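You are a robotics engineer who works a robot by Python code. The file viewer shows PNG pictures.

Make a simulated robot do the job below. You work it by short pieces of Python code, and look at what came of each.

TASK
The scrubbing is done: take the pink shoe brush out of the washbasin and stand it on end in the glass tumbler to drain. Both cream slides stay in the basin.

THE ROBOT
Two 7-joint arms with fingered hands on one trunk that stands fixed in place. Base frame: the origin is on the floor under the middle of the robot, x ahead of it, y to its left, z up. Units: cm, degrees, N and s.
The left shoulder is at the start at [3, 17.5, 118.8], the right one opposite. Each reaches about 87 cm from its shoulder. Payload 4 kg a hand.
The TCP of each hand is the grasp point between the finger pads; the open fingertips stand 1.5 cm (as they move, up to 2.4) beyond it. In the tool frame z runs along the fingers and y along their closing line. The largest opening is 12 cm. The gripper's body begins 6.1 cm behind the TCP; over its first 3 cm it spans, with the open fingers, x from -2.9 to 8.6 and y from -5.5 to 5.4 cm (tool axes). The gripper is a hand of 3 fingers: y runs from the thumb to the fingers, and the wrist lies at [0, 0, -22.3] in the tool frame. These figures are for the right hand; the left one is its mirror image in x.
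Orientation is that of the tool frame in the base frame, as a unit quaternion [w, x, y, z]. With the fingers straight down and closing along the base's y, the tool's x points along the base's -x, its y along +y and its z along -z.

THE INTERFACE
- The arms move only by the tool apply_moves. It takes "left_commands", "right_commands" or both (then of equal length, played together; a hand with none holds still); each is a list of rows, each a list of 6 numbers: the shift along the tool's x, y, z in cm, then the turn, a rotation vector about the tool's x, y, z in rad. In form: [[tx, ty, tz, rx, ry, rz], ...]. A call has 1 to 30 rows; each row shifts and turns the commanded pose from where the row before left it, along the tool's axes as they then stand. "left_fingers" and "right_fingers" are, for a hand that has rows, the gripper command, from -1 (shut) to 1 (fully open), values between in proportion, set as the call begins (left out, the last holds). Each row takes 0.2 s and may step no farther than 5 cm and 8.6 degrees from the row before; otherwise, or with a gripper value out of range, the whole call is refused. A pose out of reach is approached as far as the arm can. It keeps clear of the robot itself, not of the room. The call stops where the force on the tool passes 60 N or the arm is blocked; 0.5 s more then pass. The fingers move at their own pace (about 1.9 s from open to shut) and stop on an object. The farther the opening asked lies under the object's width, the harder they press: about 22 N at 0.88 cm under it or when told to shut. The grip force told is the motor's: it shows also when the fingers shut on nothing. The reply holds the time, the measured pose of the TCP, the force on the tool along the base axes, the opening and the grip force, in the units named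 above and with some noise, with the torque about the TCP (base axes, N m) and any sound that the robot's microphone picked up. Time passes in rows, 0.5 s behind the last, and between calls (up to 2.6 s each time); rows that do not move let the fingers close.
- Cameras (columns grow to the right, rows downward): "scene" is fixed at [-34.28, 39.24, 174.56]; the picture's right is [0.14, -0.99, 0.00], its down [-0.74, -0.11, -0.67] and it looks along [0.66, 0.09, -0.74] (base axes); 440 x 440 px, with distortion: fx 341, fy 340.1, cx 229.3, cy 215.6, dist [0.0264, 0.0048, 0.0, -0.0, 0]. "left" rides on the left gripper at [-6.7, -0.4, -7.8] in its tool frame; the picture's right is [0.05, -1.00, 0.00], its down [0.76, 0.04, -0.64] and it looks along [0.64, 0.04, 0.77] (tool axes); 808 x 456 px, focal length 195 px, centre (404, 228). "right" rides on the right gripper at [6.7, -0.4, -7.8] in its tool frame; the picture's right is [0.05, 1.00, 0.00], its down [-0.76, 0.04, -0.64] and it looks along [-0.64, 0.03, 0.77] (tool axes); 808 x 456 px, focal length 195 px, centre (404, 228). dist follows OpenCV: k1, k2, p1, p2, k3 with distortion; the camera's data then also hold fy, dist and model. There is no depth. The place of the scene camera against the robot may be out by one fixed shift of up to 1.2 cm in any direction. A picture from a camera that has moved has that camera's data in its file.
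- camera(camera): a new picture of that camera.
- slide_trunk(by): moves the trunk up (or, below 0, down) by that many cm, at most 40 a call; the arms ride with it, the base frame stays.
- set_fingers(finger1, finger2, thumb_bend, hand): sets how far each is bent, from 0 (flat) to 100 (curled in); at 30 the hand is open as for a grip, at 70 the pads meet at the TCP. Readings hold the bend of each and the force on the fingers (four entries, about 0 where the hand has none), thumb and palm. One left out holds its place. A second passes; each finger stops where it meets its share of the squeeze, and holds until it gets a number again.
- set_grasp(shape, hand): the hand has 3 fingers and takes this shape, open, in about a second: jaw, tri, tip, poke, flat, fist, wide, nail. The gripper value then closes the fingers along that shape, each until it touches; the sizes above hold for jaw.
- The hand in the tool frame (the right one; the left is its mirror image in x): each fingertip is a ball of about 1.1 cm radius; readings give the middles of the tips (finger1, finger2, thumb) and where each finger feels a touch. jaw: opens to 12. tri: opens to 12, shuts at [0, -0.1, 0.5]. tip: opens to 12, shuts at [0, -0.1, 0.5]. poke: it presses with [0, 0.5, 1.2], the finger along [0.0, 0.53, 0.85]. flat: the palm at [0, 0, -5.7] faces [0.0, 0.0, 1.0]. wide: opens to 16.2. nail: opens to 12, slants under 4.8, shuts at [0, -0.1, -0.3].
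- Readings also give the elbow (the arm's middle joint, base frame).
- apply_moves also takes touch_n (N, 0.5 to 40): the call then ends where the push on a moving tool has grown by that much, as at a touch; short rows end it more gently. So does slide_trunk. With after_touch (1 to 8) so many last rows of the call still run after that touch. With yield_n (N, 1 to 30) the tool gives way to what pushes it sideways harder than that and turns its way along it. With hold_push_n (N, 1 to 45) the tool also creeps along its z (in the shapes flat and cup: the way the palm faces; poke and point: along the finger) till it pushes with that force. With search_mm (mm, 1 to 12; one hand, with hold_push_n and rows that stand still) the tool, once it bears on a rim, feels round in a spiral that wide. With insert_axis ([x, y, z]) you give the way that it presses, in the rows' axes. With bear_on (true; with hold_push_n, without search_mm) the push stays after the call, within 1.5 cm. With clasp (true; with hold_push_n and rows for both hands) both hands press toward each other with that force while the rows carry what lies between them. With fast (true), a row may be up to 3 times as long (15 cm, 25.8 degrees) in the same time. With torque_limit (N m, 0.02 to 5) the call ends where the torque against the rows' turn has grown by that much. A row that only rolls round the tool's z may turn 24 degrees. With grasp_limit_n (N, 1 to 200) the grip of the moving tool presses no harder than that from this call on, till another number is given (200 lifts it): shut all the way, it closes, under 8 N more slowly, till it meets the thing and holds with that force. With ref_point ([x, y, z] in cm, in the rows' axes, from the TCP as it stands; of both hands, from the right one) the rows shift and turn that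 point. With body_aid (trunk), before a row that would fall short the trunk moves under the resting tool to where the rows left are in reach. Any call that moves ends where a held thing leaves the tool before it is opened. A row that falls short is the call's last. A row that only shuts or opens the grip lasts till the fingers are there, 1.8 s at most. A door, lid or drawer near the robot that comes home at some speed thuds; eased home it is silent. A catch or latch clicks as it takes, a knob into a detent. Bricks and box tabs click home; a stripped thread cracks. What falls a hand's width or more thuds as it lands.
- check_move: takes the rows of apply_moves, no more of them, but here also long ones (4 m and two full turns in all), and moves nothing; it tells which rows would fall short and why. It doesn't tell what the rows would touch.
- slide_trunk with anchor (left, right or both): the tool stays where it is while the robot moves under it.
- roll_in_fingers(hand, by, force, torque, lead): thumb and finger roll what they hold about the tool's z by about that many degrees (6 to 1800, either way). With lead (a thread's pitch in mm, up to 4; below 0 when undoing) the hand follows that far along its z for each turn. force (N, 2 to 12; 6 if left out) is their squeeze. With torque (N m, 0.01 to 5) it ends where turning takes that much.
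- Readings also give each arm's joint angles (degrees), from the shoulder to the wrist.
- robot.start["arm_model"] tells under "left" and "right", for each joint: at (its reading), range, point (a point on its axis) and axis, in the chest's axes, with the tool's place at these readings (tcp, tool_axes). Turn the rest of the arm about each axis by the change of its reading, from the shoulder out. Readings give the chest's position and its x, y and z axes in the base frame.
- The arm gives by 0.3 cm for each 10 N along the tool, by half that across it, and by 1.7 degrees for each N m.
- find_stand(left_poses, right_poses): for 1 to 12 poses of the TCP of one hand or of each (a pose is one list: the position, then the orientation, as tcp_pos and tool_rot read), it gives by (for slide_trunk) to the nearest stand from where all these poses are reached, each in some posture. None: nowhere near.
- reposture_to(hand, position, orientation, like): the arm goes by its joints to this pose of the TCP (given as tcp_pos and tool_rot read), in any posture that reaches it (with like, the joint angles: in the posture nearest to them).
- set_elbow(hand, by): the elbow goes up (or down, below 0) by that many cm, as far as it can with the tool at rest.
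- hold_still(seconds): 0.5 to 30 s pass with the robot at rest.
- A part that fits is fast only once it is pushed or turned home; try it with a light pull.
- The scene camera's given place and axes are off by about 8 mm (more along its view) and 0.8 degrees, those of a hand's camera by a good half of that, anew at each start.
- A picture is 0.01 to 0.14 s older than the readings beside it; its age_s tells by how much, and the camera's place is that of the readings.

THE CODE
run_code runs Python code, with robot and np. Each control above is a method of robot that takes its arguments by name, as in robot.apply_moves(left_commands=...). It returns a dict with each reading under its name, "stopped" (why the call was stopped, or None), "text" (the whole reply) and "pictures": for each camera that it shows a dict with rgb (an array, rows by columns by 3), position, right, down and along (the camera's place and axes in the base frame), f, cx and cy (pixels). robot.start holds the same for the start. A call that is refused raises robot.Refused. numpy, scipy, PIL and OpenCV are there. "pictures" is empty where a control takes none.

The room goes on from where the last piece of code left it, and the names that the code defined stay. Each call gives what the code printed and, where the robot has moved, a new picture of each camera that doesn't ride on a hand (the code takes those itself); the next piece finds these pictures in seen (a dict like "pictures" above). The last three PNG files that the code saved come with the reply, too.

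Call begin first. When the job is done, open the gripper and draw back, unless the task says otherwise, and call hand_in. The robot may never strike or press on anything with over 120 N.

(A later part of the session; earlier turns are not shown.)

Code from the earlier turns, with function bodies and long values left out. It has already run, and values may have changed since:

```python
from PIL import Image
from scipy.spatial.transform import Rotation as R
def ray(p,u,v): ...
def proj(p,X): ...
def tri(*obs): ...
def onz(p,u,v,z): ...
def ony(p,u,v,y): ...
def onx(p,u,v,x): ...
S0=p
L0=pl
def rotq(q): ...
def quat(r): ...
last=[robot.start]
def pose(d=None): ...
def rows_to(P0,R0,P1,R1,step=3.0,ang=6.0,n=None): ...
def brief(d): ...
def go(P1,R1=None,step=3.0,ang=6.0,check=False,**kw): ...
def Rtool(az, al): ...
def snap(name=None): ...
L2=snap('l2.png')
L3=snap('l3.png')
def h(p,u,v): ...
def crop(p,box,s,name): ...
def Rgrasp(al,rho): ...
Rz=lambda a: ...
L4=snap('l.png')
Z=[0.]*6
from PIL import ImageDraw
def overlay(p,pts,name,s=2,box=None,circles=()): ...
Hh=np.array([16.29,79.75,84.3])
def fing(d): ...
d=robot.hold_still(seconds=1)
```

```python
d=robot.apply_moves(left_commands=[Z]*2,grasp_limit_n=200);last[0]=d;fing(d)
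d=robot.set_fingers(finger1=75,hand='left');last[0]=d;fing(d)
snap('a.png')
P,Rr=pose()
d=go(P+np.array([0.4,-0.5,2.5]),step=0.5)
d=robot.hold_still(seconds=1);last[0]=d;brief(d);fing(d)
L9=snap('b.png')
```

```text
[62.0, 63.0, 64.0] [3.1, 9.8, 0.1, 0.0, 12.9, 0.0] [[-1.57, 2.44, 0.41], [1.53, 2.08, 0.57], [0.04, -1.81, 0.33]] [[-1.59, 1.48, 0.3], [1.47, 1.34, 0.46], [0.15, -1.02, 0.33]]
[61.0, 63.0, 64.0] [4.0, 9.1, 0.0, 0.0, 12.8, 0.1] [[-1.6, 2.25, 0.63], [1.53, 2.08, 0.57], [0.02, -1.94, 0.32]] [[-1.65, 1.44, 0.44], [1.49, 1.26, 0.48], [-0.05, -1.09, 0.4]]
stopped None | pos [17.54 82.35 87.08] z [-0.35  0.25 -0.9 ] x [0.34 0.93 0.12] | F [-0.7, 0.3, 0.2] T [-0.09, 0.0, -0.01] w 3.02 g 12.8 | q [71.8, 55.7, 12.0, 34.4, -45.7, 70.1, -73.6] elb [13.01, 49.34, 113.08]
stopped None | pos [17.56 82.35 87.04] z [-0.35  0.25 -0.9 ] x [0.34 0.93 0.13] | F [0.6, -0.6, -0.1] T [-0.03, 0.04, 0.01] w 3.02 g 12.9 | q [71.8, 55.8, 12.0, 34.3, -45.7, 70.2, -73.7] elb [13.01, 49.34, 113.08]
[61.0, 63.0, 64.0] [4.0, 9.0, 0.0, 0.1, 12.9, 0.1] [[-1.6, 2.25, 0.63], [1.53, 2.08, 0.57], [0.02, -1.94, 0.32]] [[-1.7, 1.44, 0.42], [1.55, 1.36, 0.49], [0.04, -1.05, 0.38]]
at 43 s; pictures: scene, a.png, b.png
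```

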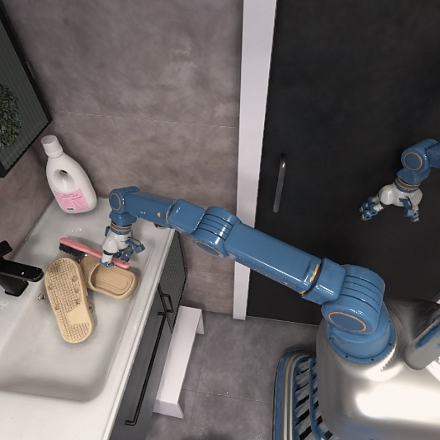

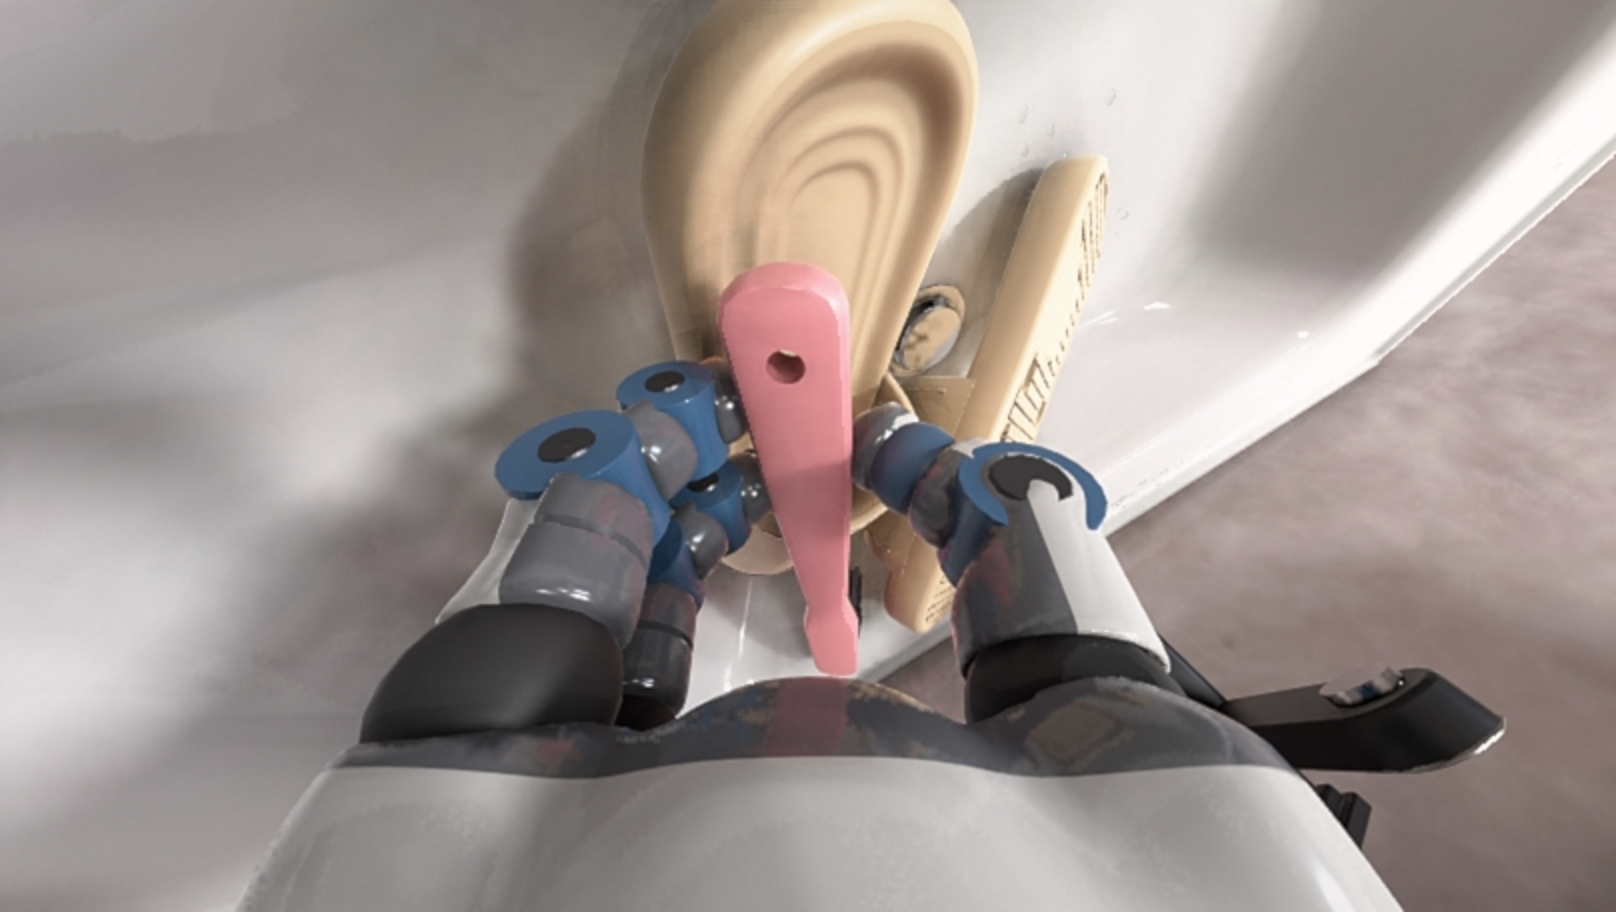

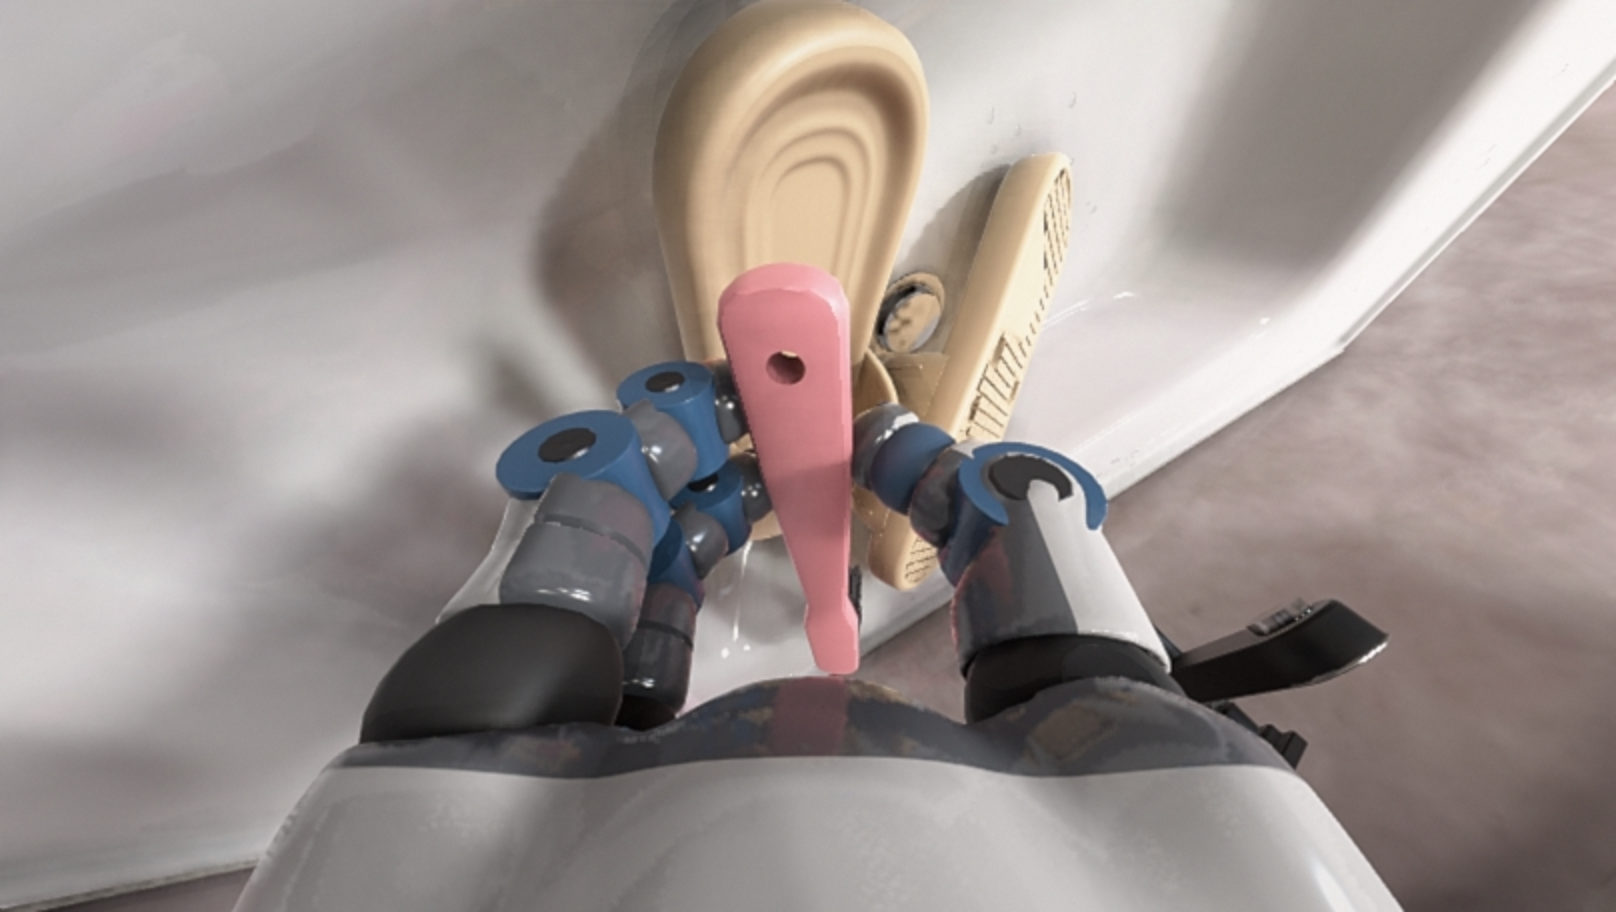

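```python
P,Rr=pose()
go([18,79,97],step=1.2)
go([16,68,111],step=1.5)
d=robot.hold_still(seconds=0.5);last[0]=d;fing(d)
L10=snap('a.png')
R2=Rtool(77,35)*Rz(90)
print(R2.as_matrix())
P,Rr=pose()
rows=rows_to(P,Rr,np.array([18,68,114.]),R2,3,7)+rows_to(np.array([18,68,114.]),R2,np.array([22,68,117.]),Rtool(60,84),3,7)
print(len(rows),robot.check_move(left_commands=rows)['text'] if len(rows)<=30 else '')
```

```text
stopped None | pos [17.98 79.12 97.02] z [-0.35  0.25 -0.9 ] x [0.34 0.93 0.12] | F [-0.5, 0.0, -0.2] T [-0.03, -0.02, -0.03] w 2.22 g 8.1 | q [71.9, 39.6, 15.0, 49.4, -46.3, 74.1, -70.9] elb [11.14, 46.45, 122.27]
stopped None | pos [ 15.95  67.79 111.02] z [-0.35  0.25 -0.9 ] x [0.34 0.93 0.12] | F [-0.2, 0.1, -0.8] T [-0.03, -0.02, 0.0] w 2.15 g 8.4 | q [71.4, 10.3, 15.7, 76.9, -40.5, 77.7, -67.9] elb [6.96, 36.61, 135.06]
[66.0, 65.0, 65.0] [0.0, 8.5, 0.0, 0.0, 8.2, 0.0] [[-1.46, 1.73, 0.43], [1.48, 1.9, 0.44], [0.01, -1.62, 0.09]] [None, [1.31, 1.28, 0.48], [0.27, -0.88, 0.11]]
[[-0.97  0.18  0.13]
 [ 0.22  0.8   0.56]
 [-0.    0.57 -0.82]]
30 every row is in reach
left fingertips at the last pose, as now bent (base frame): [[20.9, 69.5, 118.5], [20.5, 69.3, 115.5], [23.5, 67.3, 117.1]]
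at 48 s; pictures: scene, a.png
```

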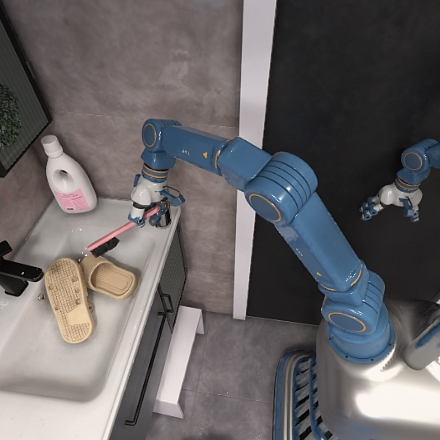

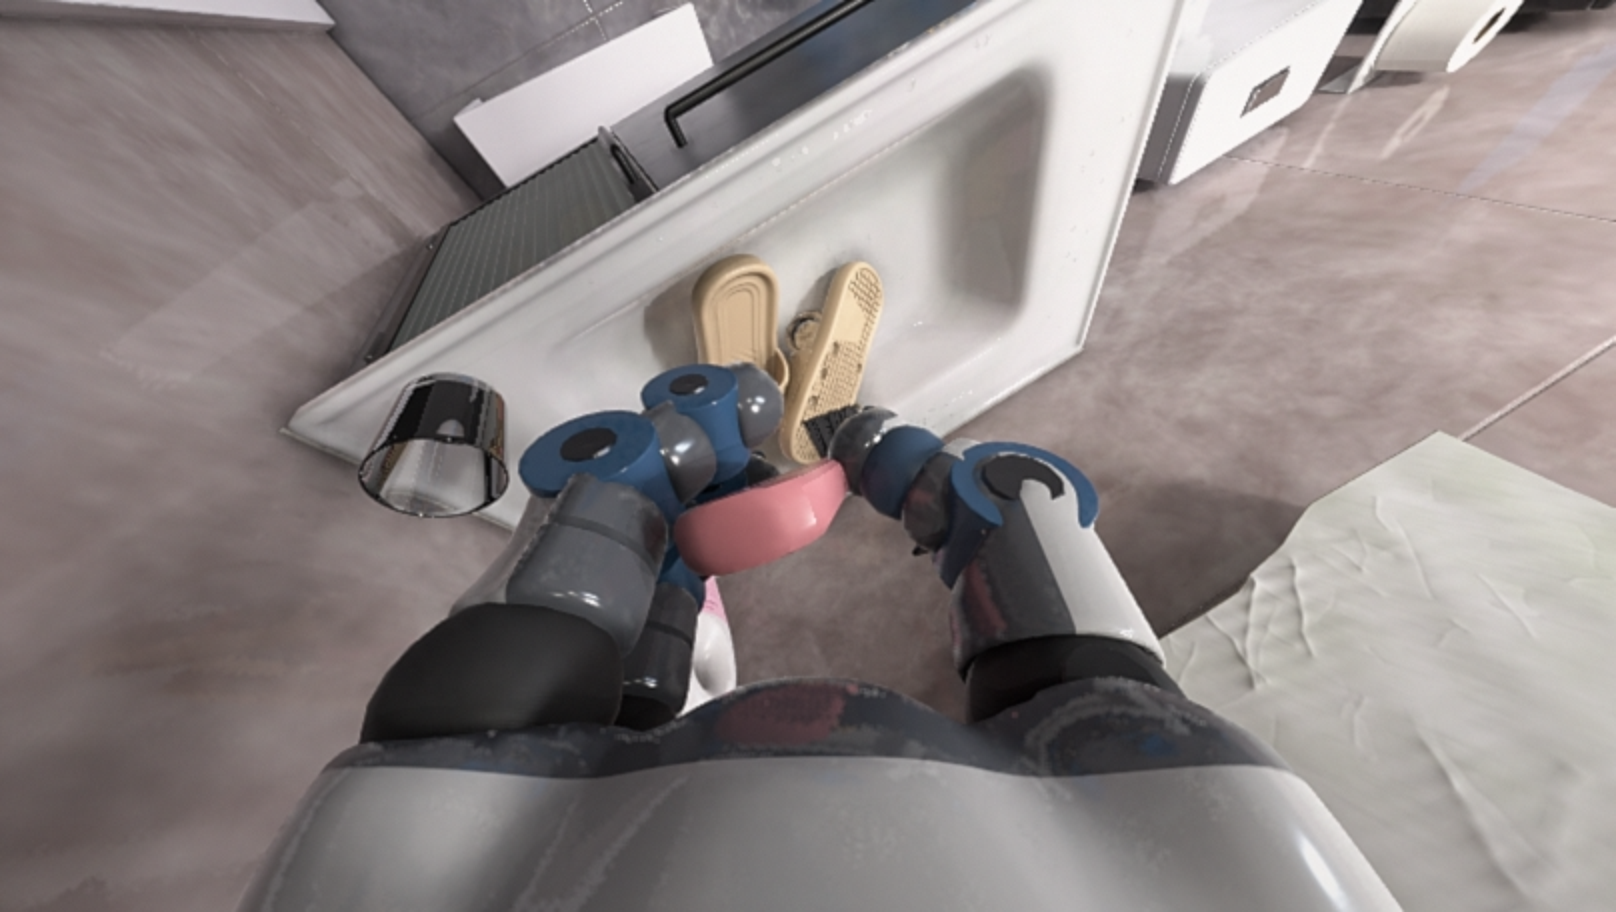

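```python
d=robot.hold_still(seconds=1.0);last[0]=d;brief(d);fing(d)
L11=snap()
S1=robot.camera(camera='scene')['pictures']['scene']
print(np.abs(L11['rgb'].astype(float)-L10['rgb'].astype(float))[180:300,320:440].mean())
a=Image.fromarray(L10['rgb']).crop((300,160,480,320)).resize((720,640),Image.BICUBIC);b_=Image.fromarray(L11['rgb']).crop((300,160,480,320)).resize((720,640),Image.BICUBIC)
im=Image.new('RGB',(1440,640));im.paste(a,(0,0));im.paste(b_,(720,0));im.save('a.png')
crop(S1,(60,160,200,300),8,'b.png')
```

```text
stopped None | pos [ 15.94  67.81 110.99] z [-0.35  0.25 -0.9 ] x [0.35 0.93 0.12] | F [0.1, -0.3, 0.0] T [-0.06, -0.01, 0.0] w 2.15 g 8.1 | q [71.4, 10.4, 15.7, 76.8, -40.5, 77.7, -67.9] elb [6.96, 36.61, 135.06]
[66.0, 65.0, 65.0] [0.0, 8.5, 0.1, 0.0, 8.3, 0.1] [[-1.46, 1.73, 0.43], [1.48, 1.9, 0.44], [0.01, -1.62, 0.09]] [None, [1.37, 1.3, 0.53], [0.29, -0.87, 0.13]]
6.402523148148148
at 49 s; pictures: scene, a.png, b.png
```

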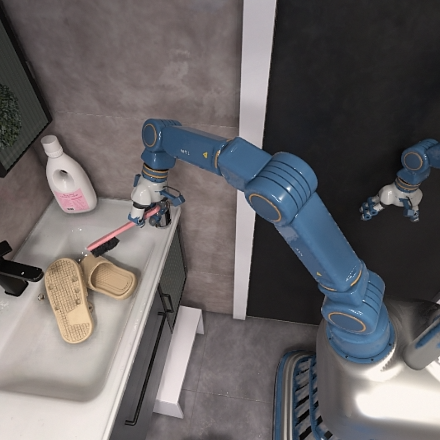

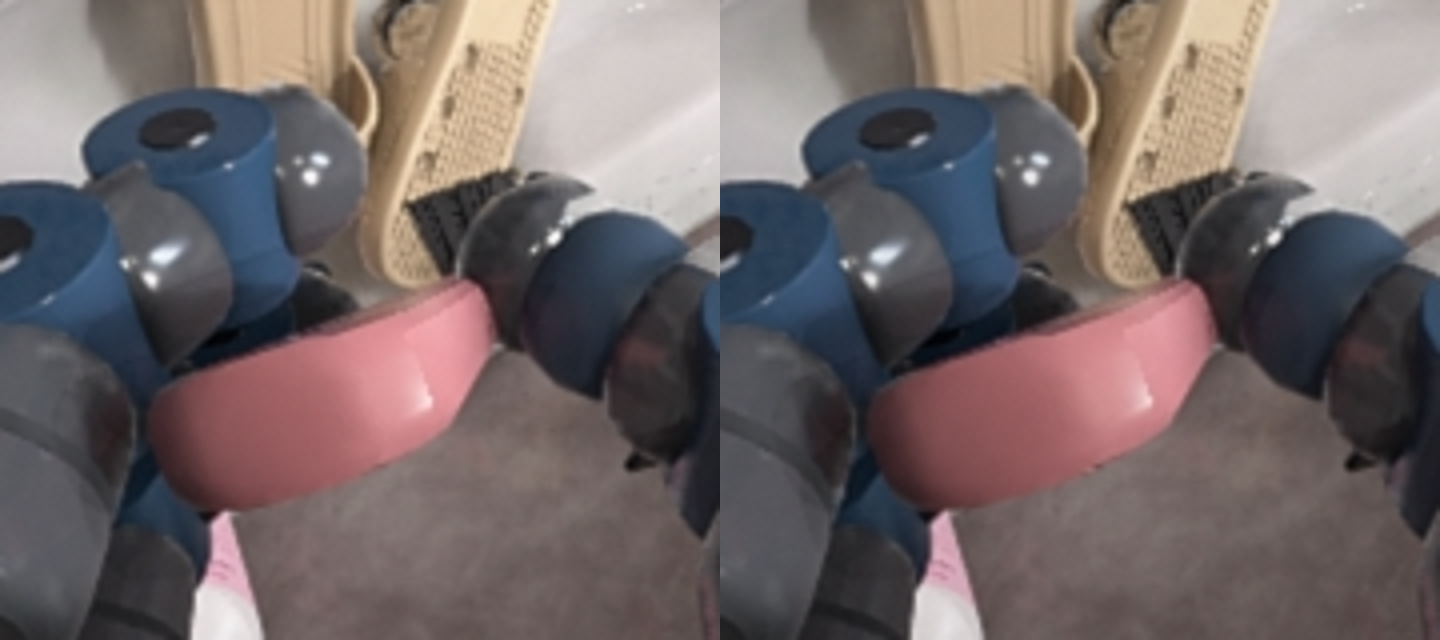

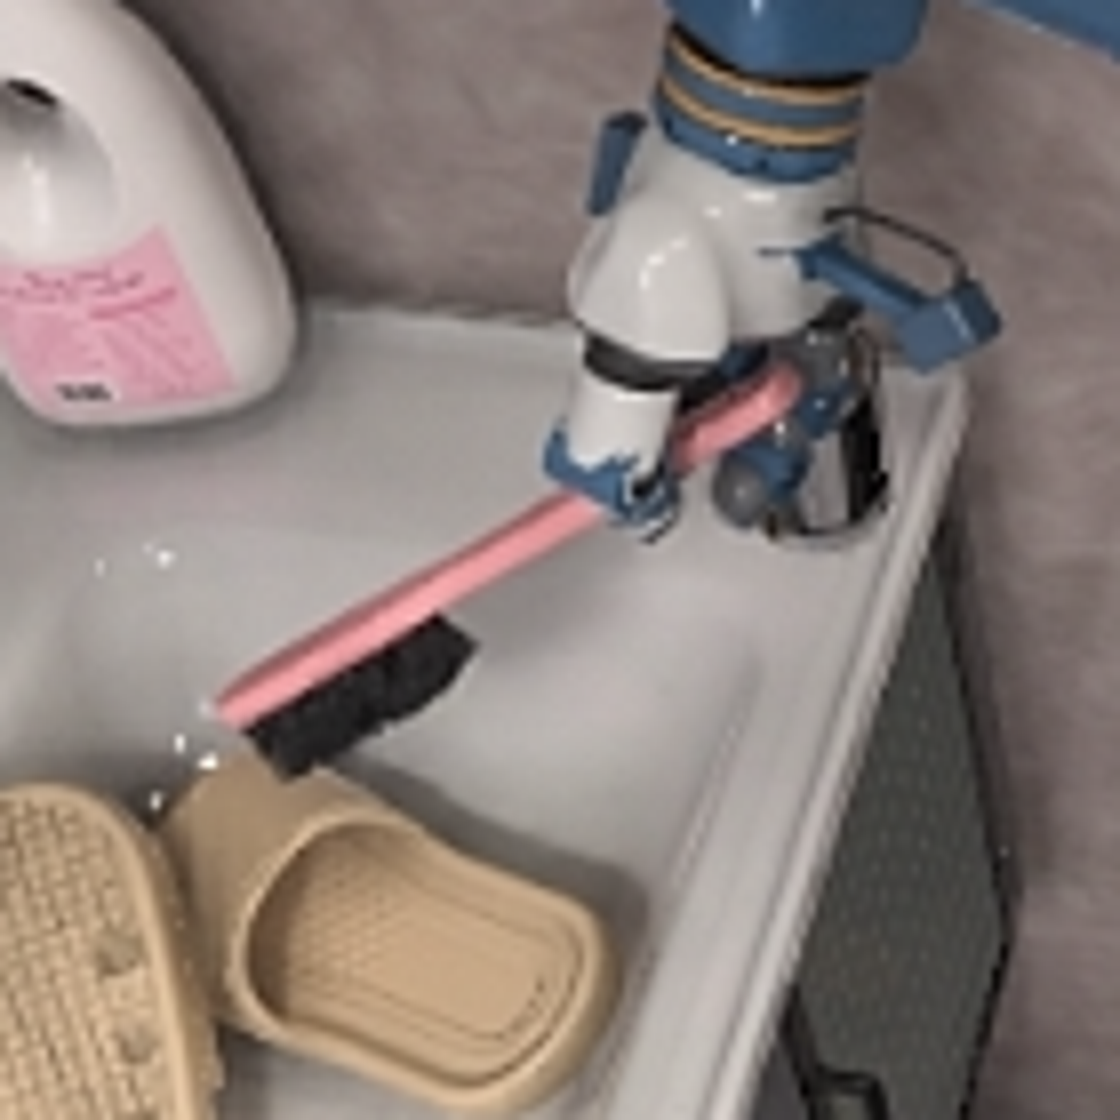

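```python
C=np.array([36.94,72.8,92.21])
print('scene resid hole',np.array([122.4,268.6])-proj(S0,Hh),'rim',np.array([159.1,205.9])-proj(S0,C),'tip',np.array([60.5,245.5])-proj(S0,[21.9,103.2,84.6]))
P,Rr=pose()
print('f1 tip',np.array([60+742/8-.5,160+495/8-.5])-proj(S1,P+Rr.apply([-1.46,1.73,0.43])))
off=np.array([122.4,268.6])-proj(S0,Hh)
def sc(u,v): return np.array([u,v])-off
tipB,e=tri((S1,*sc(60+226/8-.5,160+716/8-.5)),(L11,300+490/4-.5,160+305/4-.5));print(tipB,e,Rr.inv().apply(tipB-P))
endB,e=tri((S1,*sc(60+790/8-.5,160+372/8-.5)),(L11,300+290/4-.5,160+428/4-.5));print(endB,e,Rr.inv().apply(endB-P))
db=(tipB-endB);print(np.linalg.norm(db));db/=np.linalg.norm(db);print(db,Rr.inv().apply(db))
```

```text
scene resid hole [ 0.94 -7.93] rim [ 0.52 -6.29] tip [ 3.73 -6.9 ]
f1 tip [ 1.01 -5.43]
[13.2  84.93 99.41] [0.88 0.88] [13.54 -2.14 15.7 ]
[ 17.2   63.92 114.41] [0.04 0.04] [-2.76  0.71 -4.51]
26.121171839449616
[-0.15  0.8  -0.57] [ 0.62 -0.11  0.77]
at 49 s; pictures: none, as the robot has not moved
```

```python
from scipy.optimize import least_squares
known=[(Hh,(122.4,268.6)),(C,(159.1,205.9)),(np.array([21.9,103.2,84.6]),(60.0,245.5)),(P+Rr.apply([-1.46,1.73,0.43]),(152.3,221.4)),
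       (np.array([3.17,107.52,83.45]),(17.5,296.0)),(np.array([15.95,78.4,84.0]),(127.0,272.3))]
def mod(p,x):
    q=dict(p);Q=R.from_rotvec(x[3:]);q['position']=p['position']+x[:3]
    for k in('right','down','along'):q[k]=Q.apply(p[k])
    return q
f=lambda x:np.r_[np.concatenate([proj(mod(S0,x),X)-uv for X,uv in known])/0.7,x[:3]/1.0,np.degrees(x[3:])/0.7]
xs=least_squares(f,np.zeros(6)).x;print(xs[:3],np.degrees(xs[3:]),f(xs)[:12]*0.7)
S1c=mod(S1,xs)
tipB,e=tri((S1c,60+226/8-.5,160+716/8-.5),(L11,300+490/4-.5,160+310/4-.5));print(tipB,e,Rr.inv().apply(tipB-P))
endB,e=tri((S1c,60+790/8-.5,160+372/8-.5),(L11,300+290/4-.5,160+428/4-.5));print(endB,e,Rr.inv().apply(endB-P))
db=(tipB-endB);print(np.linalg.norm(db));db/=np.linalg.norm(db);dbt=Rr.inv().apply(db);print(db,dbt)
ax=np.cross(db,[0,0,-1]);th=np.arccos(-db[2]);ax/=np.linalg.norm(ax)
R0_=Rr
def Rpath(t,psi): return Rz(psi)*R.from_rotvec(ax*th*t)*R0_
way=[([15,68,112],0.15,35),([14,69,113],0.35,70),([14,71,114],0.65,100),([16,73,116],1.0,120)]
rows=[];Pp,Rp=P,Rr
for W,t,psi in way:
    W=np.array(W,float);Rw=Rpath(t,psi);rows+=rows_to(Pp,Rp,W,Rw,3,8);Pp,Rp=W,Rw
    print(W,'z',Rw.apply([0,0,1]),'wrist',W-22.3*Rw.apply([0,0,1]),'tip',W+Rw.apply(Rr.inv().apply(tipB-P)))
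print(len(rows),robot.check_move(left_commands=rows)['text'])
```

```text
[-0.98 -0.86  1.52] [-0.19  0.96  0.53] [ 0.66  0.62  0.51  0.63 -0.06 -0.37 -0.22 -0.44 -0.71  0.7   0.06 -1.09]
[13.33 85.39 99.39] [0.79 0.79] [14.01 -2.14 15.8 ]
[ 17.33  63.78 114.76] [0.24 0.24] [-2.8   0.72 -4.91]
26.822839766354
[-0.15  0.81 -0.57] [ 0.63 -0.11  0.77]
[ 15.  68. 112.] z [-0.34 -0.09 -0.94] wrist [ 22.6   70.01 132.87] tip [ 4.09 79.61 97.97]
[ 14.  69. 113.] z [-0.05 -0.3  -0.95] wrist [ 15.07  75.68 134.25] tip [ 1.34 71.76 96.19]
[ 14.  71. 114.] z [ 0.36 -0.19 -0.91] wrist [  5.93  75.2  134.36] tip [ 6.63 68.92 94.21]
[ 16.  73. 116.] z [ 0.62  0.13 -0.77] wrist [  2.13  70.05 133.21] tip [15.08 73.05 94.8 ]
19 left hand would fall short: row 9, 10 (row 9: joint 6 at its end (1 is at the shoulder); short by 0.4 cm and 7.0 degrees; another posture of the arm reaches the last pose; with body_aid the robot looks for a place from which the rows are in reach)
left fingertips at the last pose, as now bent (base frame): [[17.4, 74.8, 116.8], [15.0, 75.0, 114.9], [16.2, 71.4, 115.8]]
at 49 s; pictures: scene
```

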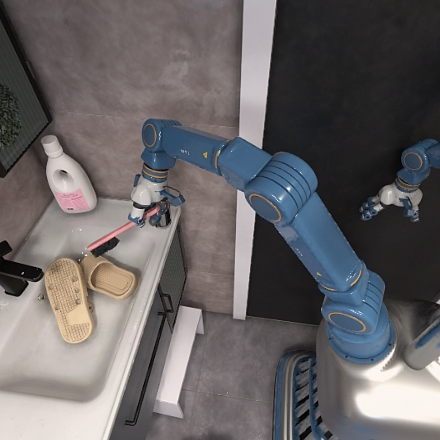

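```python
d=robot.slide_trunk(by=14,anchor='left');last[0]=d;brief(d);fing(d)
P,Rr=pose()
way=[([15,68,111],0.12,35),([14,69,111],0.3,70),([14,71,112],0.6,105),([16,73,116],1.0,130)]
rows=[];Pp,Rp=P,Rr
for W,t,psi in way:
    W=np.array(W,float);Rw=Rpath(t,psi);rows+=rows_to(Pp,Rp,W,Rw,3,8);Pp,Rp=W,Rw
print(len(rows),robot.check_move(left_commands=rows)['text'])
snap('a.png')
```

```text
stopped None | pos [ 15.96  67.89 110.93] z [-0.35  0.25 -0.9 ] x [0.35 0.93 0.12] | F [0.4, -0.2, 0.3] T [-0.03, -0.03, -0.02] w 2.15 g 8.3 | q [74.0, 18.8, 15.6, 90.5, -48.2, 60.2, -54.0] elb [7.75, 40.18, 145.74]
[66.0, 65.0, 65.0] [0.0, 8.5, 0.0, 0.0, 8.3, 0.0] [[-1.46, 1.73, 0.43], [1.48, 1.9, 0.44], [0.01, -1.62, 0.09]] [None, [1.35, 1.26, 0.46], [0.24, -0.96, 0.09]]
20 every row is in reach
left fingertips at the last pose, as now bent (base frame): [[17.0, 74.9, 116.9], [14.7, 74.7, 115.0], [16.5, 71.4, 115.9]]
at 52 s; pictures: scene, a.png
```

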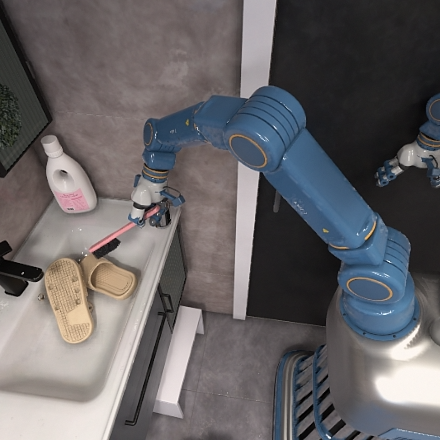

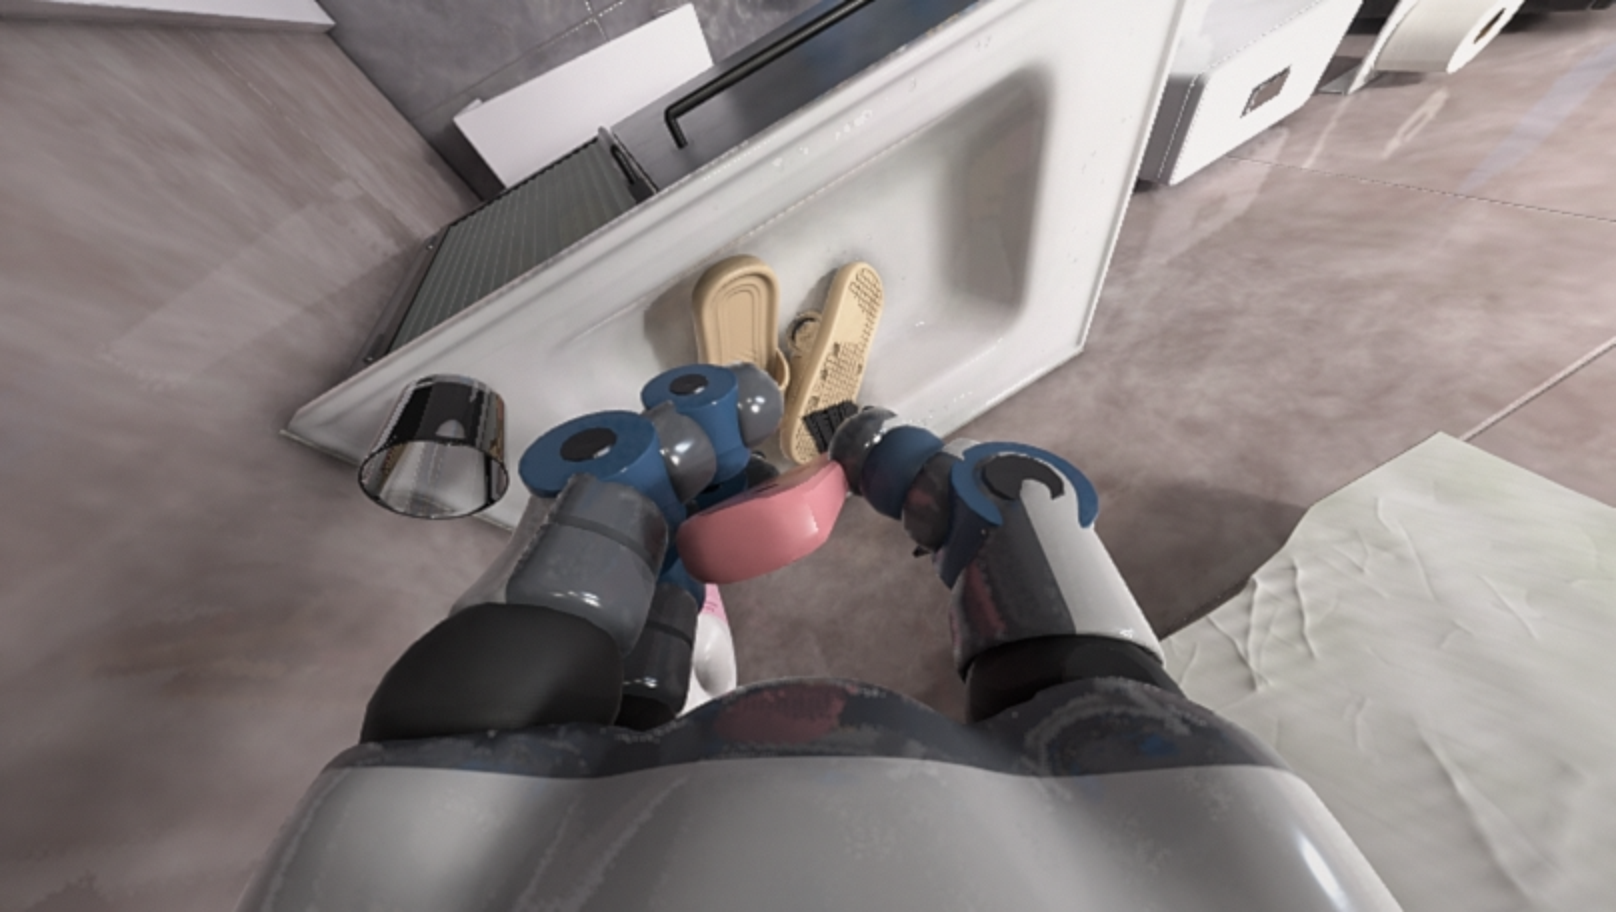

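```python
def path(way,step=1.0,ang=3.0):
    rows=[];Pp,Rp=pose()
    for W,Rw in way:
        W=np.array(W,float);rows+=rows_to(Pp,Rp,W,Rw,step,ang);Pp,Rp=W,Rw
    return rows
def run(rows,**kw):
    for i in range(0,len(rows),30):
        d=robot.apply_moves(left_commands=rows[i:i+30],**kw);last[0]=d
        if d['stopped']:break
    brief(d);fing(d);return d
rows=path([([15,68,111],Rpath(0.2,35)),([14,69,112],Rpath(0.4,70))]);print(len(rows))
print(robot.check_move(left_commands=rows[:30])['text'])
d=run(rows)
snap('a.png')
```

```text
26
every row is in reach
left fingertips at the last pose, as now bent (base frame): [[16.2, 69.0, 111.6], [14.2, 71.1, 110.9], [12.8, 67.7, 112.4]]
stopped None | pos [ 13.99  69.1  112.31] z [-0.   -0.31 -0.95] x [-0.74  0.64 -0.21] | F [-0.1, 0.7, -0.8] T [-0.04, -0.01, 0.0] w 2.17 g 8.5 | q [83.8, 34.3, 12.2, 52.8, -7.5, 91.7, -26.4] elb [6.02, 46.43, 138.52]
[66.0, 65.0, 65.0] [0.0, 8.4, 0.1, 0.1, 8.3, 0.0] [[-1.46, 1.73, 0.43], [1.48, 1.9, 0.44], [0.01, -1.62, 0.09]] [None, [1.22, 1.25, 0.48], [0.32, -0.85, 0.13]]
at 57 s; pictures: scene, a.png
```

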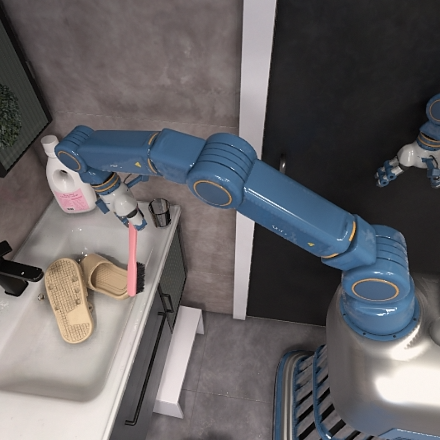

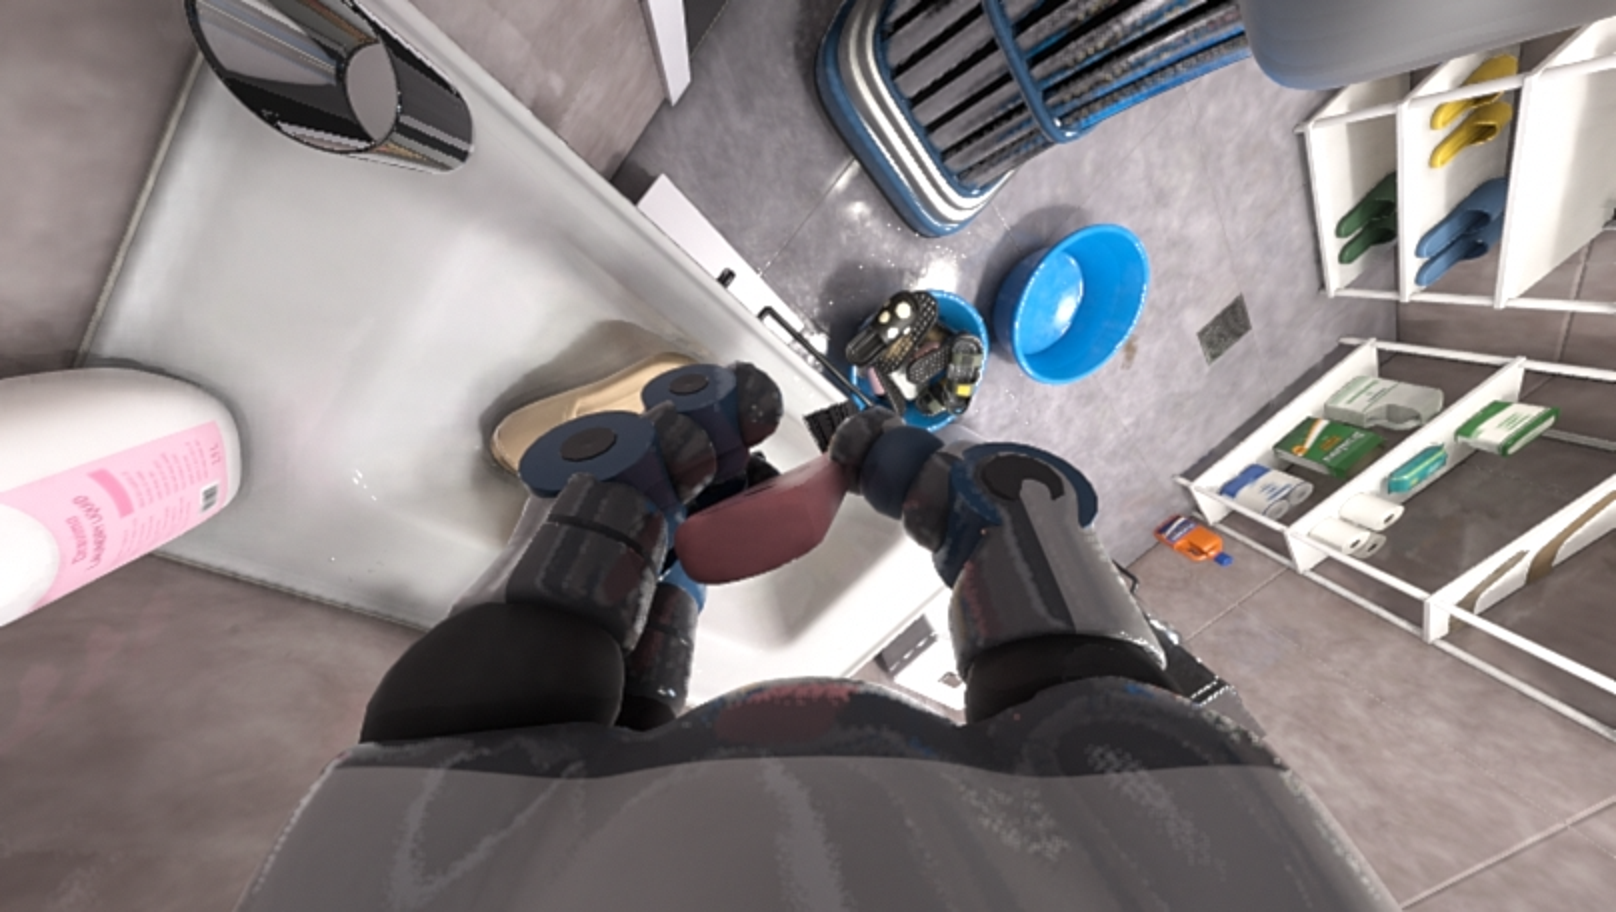

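```python
S2=robot.camera(camera='scene')['pictures']['scene'];P2,R2_=pose()
rows=path([([15,71,113],Rpath(0.65,105)),([19,74,116],Rpath(1.0,135))]);print(len(rows))
print(robot.check_move(left_commands=rows[:30])['text'])
d=run(rows)
d=robot.hold_still(seconds=0.5);last[0]=d
L12=snap('a.png');S3=robot.camera(camera='scene')['pictures']['scene'];P3,R3_=pose()
crop(S3,(60,140,200,280),8,'b.png');crop(S2,(60,180,200,320),8,'c.png')
```

```text
25
every row is in reach
left fingertips at the last pose, as now bent (base frame): [[19.8, 75.9, 116.6], [17.5, 75.5, 114.7], [19.6, 72.3, 115.6]]
stopped None | pos [ 19.04  73.92 116.01] z [ 0.56  0.29 -0.77] x [-0.76 -0.19 -0.62] | F [-0.6, 0.5, -0.6] T [0.02, 0.03, 0.01] w 2.13 g 7.8 | q [100.8, 16.3, 19.5, 87.2, 39.1, 42.2, -4.6] elb [1.84, 39.93, 146.64]
[66.0, 65.0, 65.0] [0.1, 8.1, 0.0, 0.0, 8.1, 0.1] [[-1.46, 1.73, 0.43], [1.48, 1.9, 0.44], [0.05, -1.63, 0.17]] [None, [1.4, 1.33, 0.5], [0.29, -0.99, 0.06]]
at 63 s; pictures: scene, a.png, b.png, c.png
```

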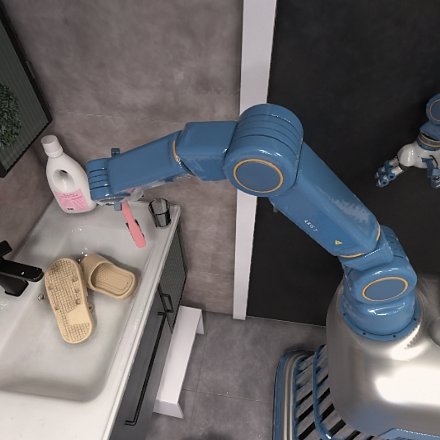

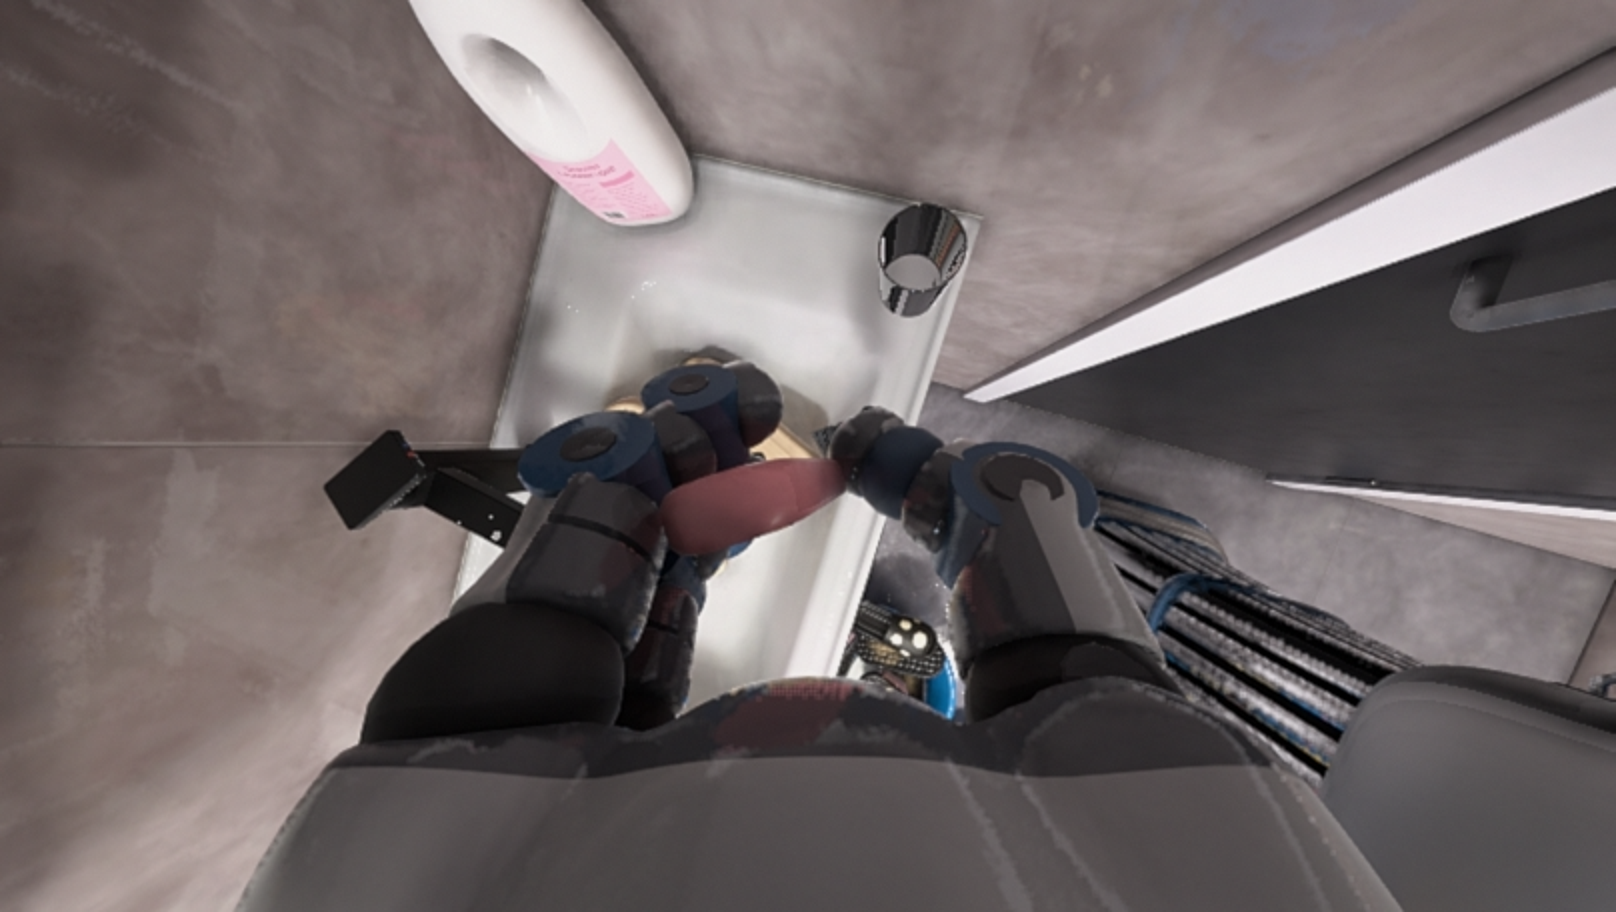

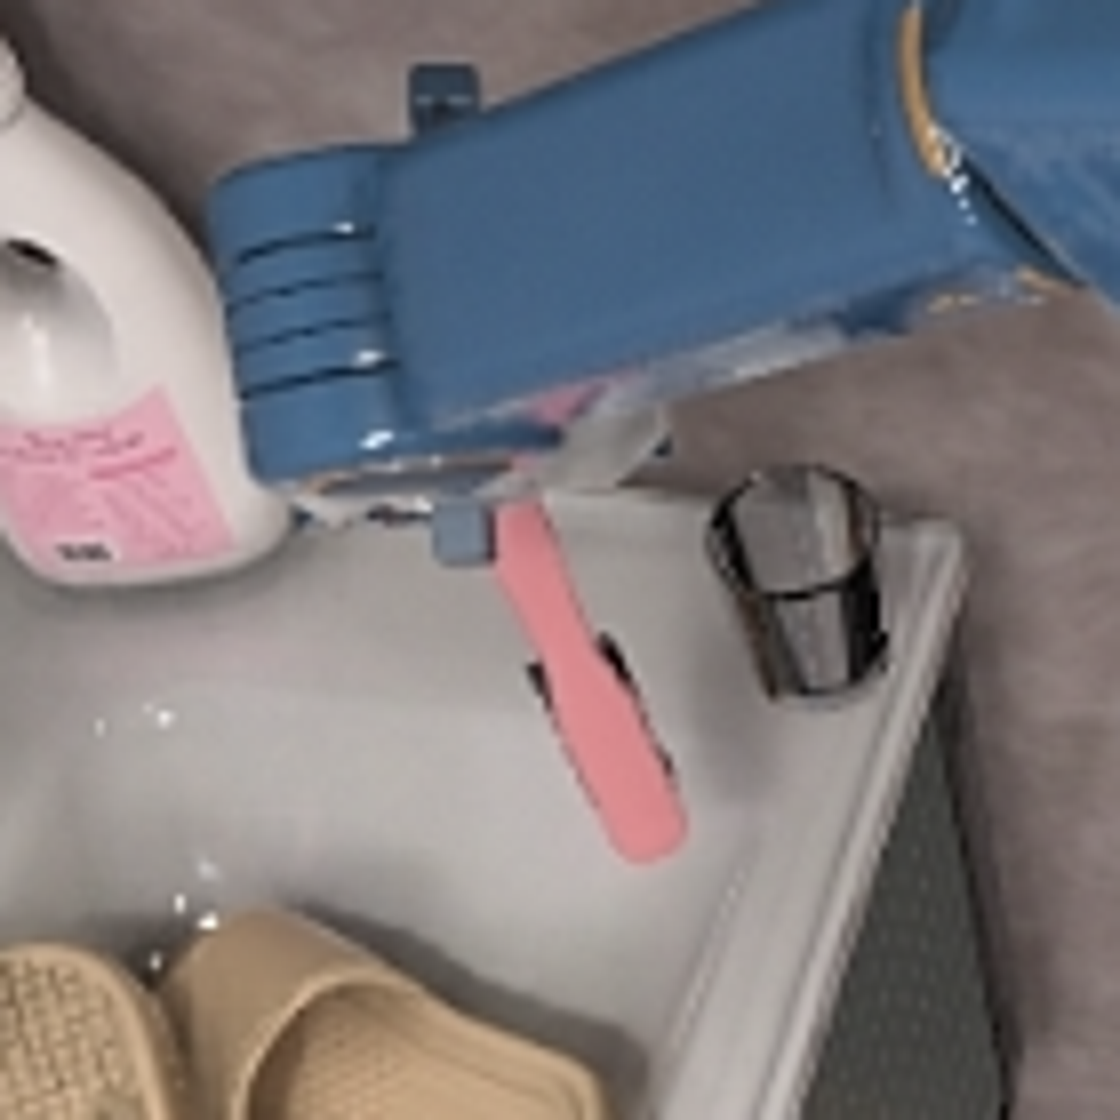

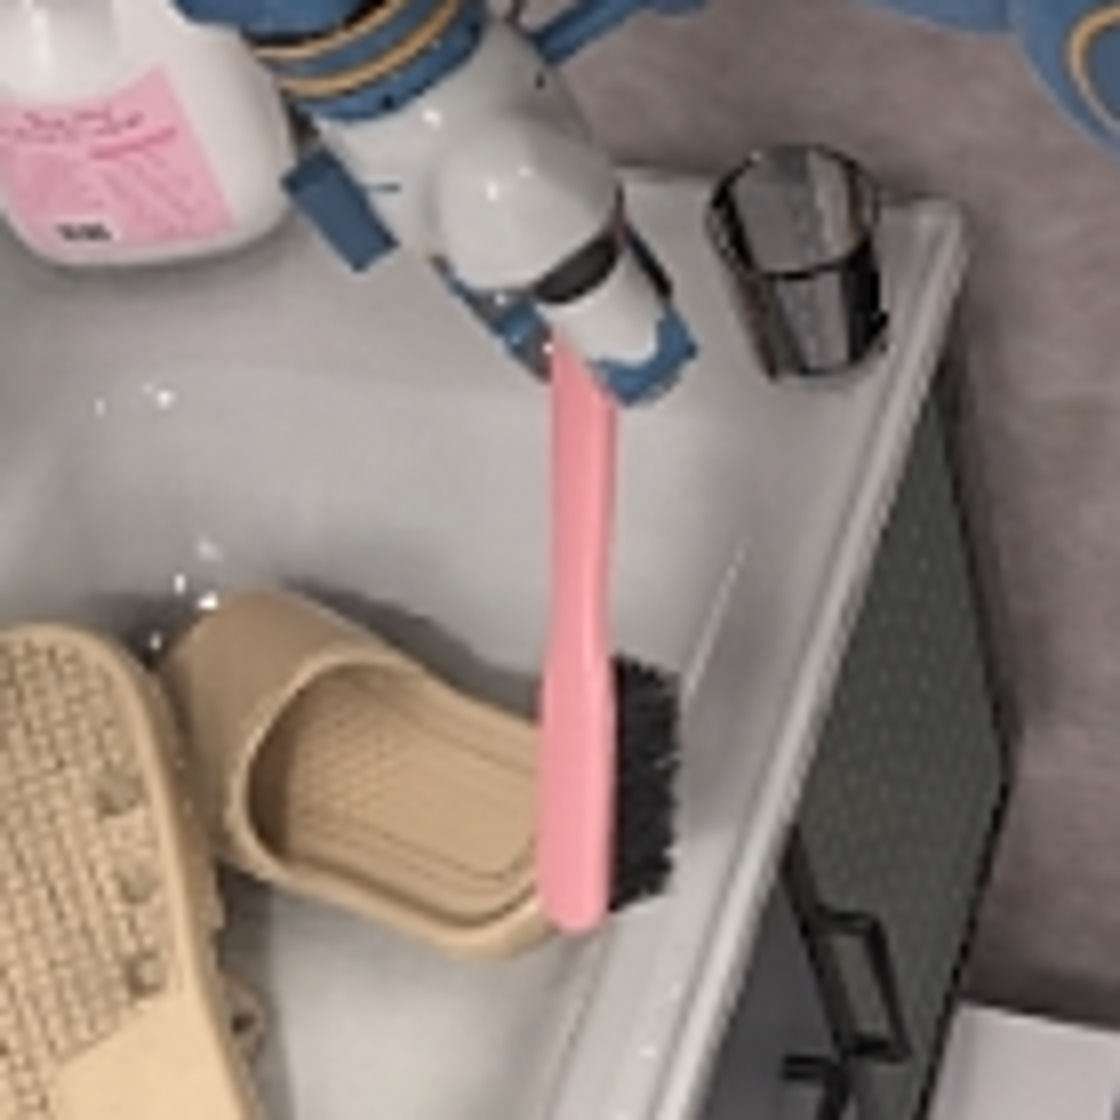

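```python
def ring(c,rad,n=24): return [np.array(c)+rad*np.array([np.cos(a),np.sin(a),0]) for a in np.linspace(0,2*np.pi,n,endpoint=False)]
def tile(p,pts,cen,half,s):
    cx,cy=np.round(proj(p,cen)).astype(int)
    im=Image.fromarray(p['rgb']).crop((cx-half,cy-half,cx+half,cy+half)).resize((2*half*s,2*half*s),Image.BICUBIC);dr=ImageDraw.Draw(im)
    for X in pts:
        x,y=(proj(p,X)+0.5-[cx-half,cy-half])*s;dr.ellipse([x-2,y-2,x+2,y+2],fill=(0,255,0))
    return im
def sheet(ims,name,cols=3):
    w=max(i.width for i in ims);hh=max(i.height for i in ims);o=Image.new('RGB',(w*cols,hh*((len(ims)+cols-1)//cols)))
    for k,i in enumerate(ims):o.paste(i,(w*(k%cols),hh*(k//cols)))
    o.save(name)
pts=ring(C,3.65)+ring([C[0],C[1],83.5],3.0)
cen=C-[0,0,3]
sheet([tile(L0,pts,cen,100,2),tile(L2,pts,cen,50,5),tile(L3,pts,cen,83,3),tile(L4,pts,cen,83,3),tile(L12,pts,cen,41,6),tile(mod(S3,xs),pts,cen,25,10)],'a.png')
P,Rr=pose()
d=run(path([(P,Rz(40)*Rr)],ang=2.5));d=robot.hold_still(seconds=0.5);last[0]=d
S4=robot.camera(camera='scene')['pictures']['scene'];P4,R4_=pose();L13=snap('l.png')
crop(S4,(60,140,200,280),8,'b.png')
```

```text
stopped None | pos [ 19.06  73.85 115.8 ] z [ 0.25  0.58 -0.77] x [-0.45 -0.64 -0.62] | F [-0.8, 0.6, -0.5] T [-0.01, -0.02, -0.03] w 2.13 g 7.8 | q [69.6, 8.0, -5.1, 101.9, 9.2, 12.0, 62.2] elb [5.83, 35.8, 149.71]
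[66.0, 65.0, 65.0] [0.0, 8.1, 0.1, 0.1, 8.1, 0.0] [[-1.46, 1.73, 0.43], [1.48, 1.9, 0.44], [0.05, -1.63, 0.17]] [None, [1.35, 1.27, 0.54], [0.27, -0.74, 0.1]]
at 68 s; pictures: scene, a.png, l.png, b.png
```

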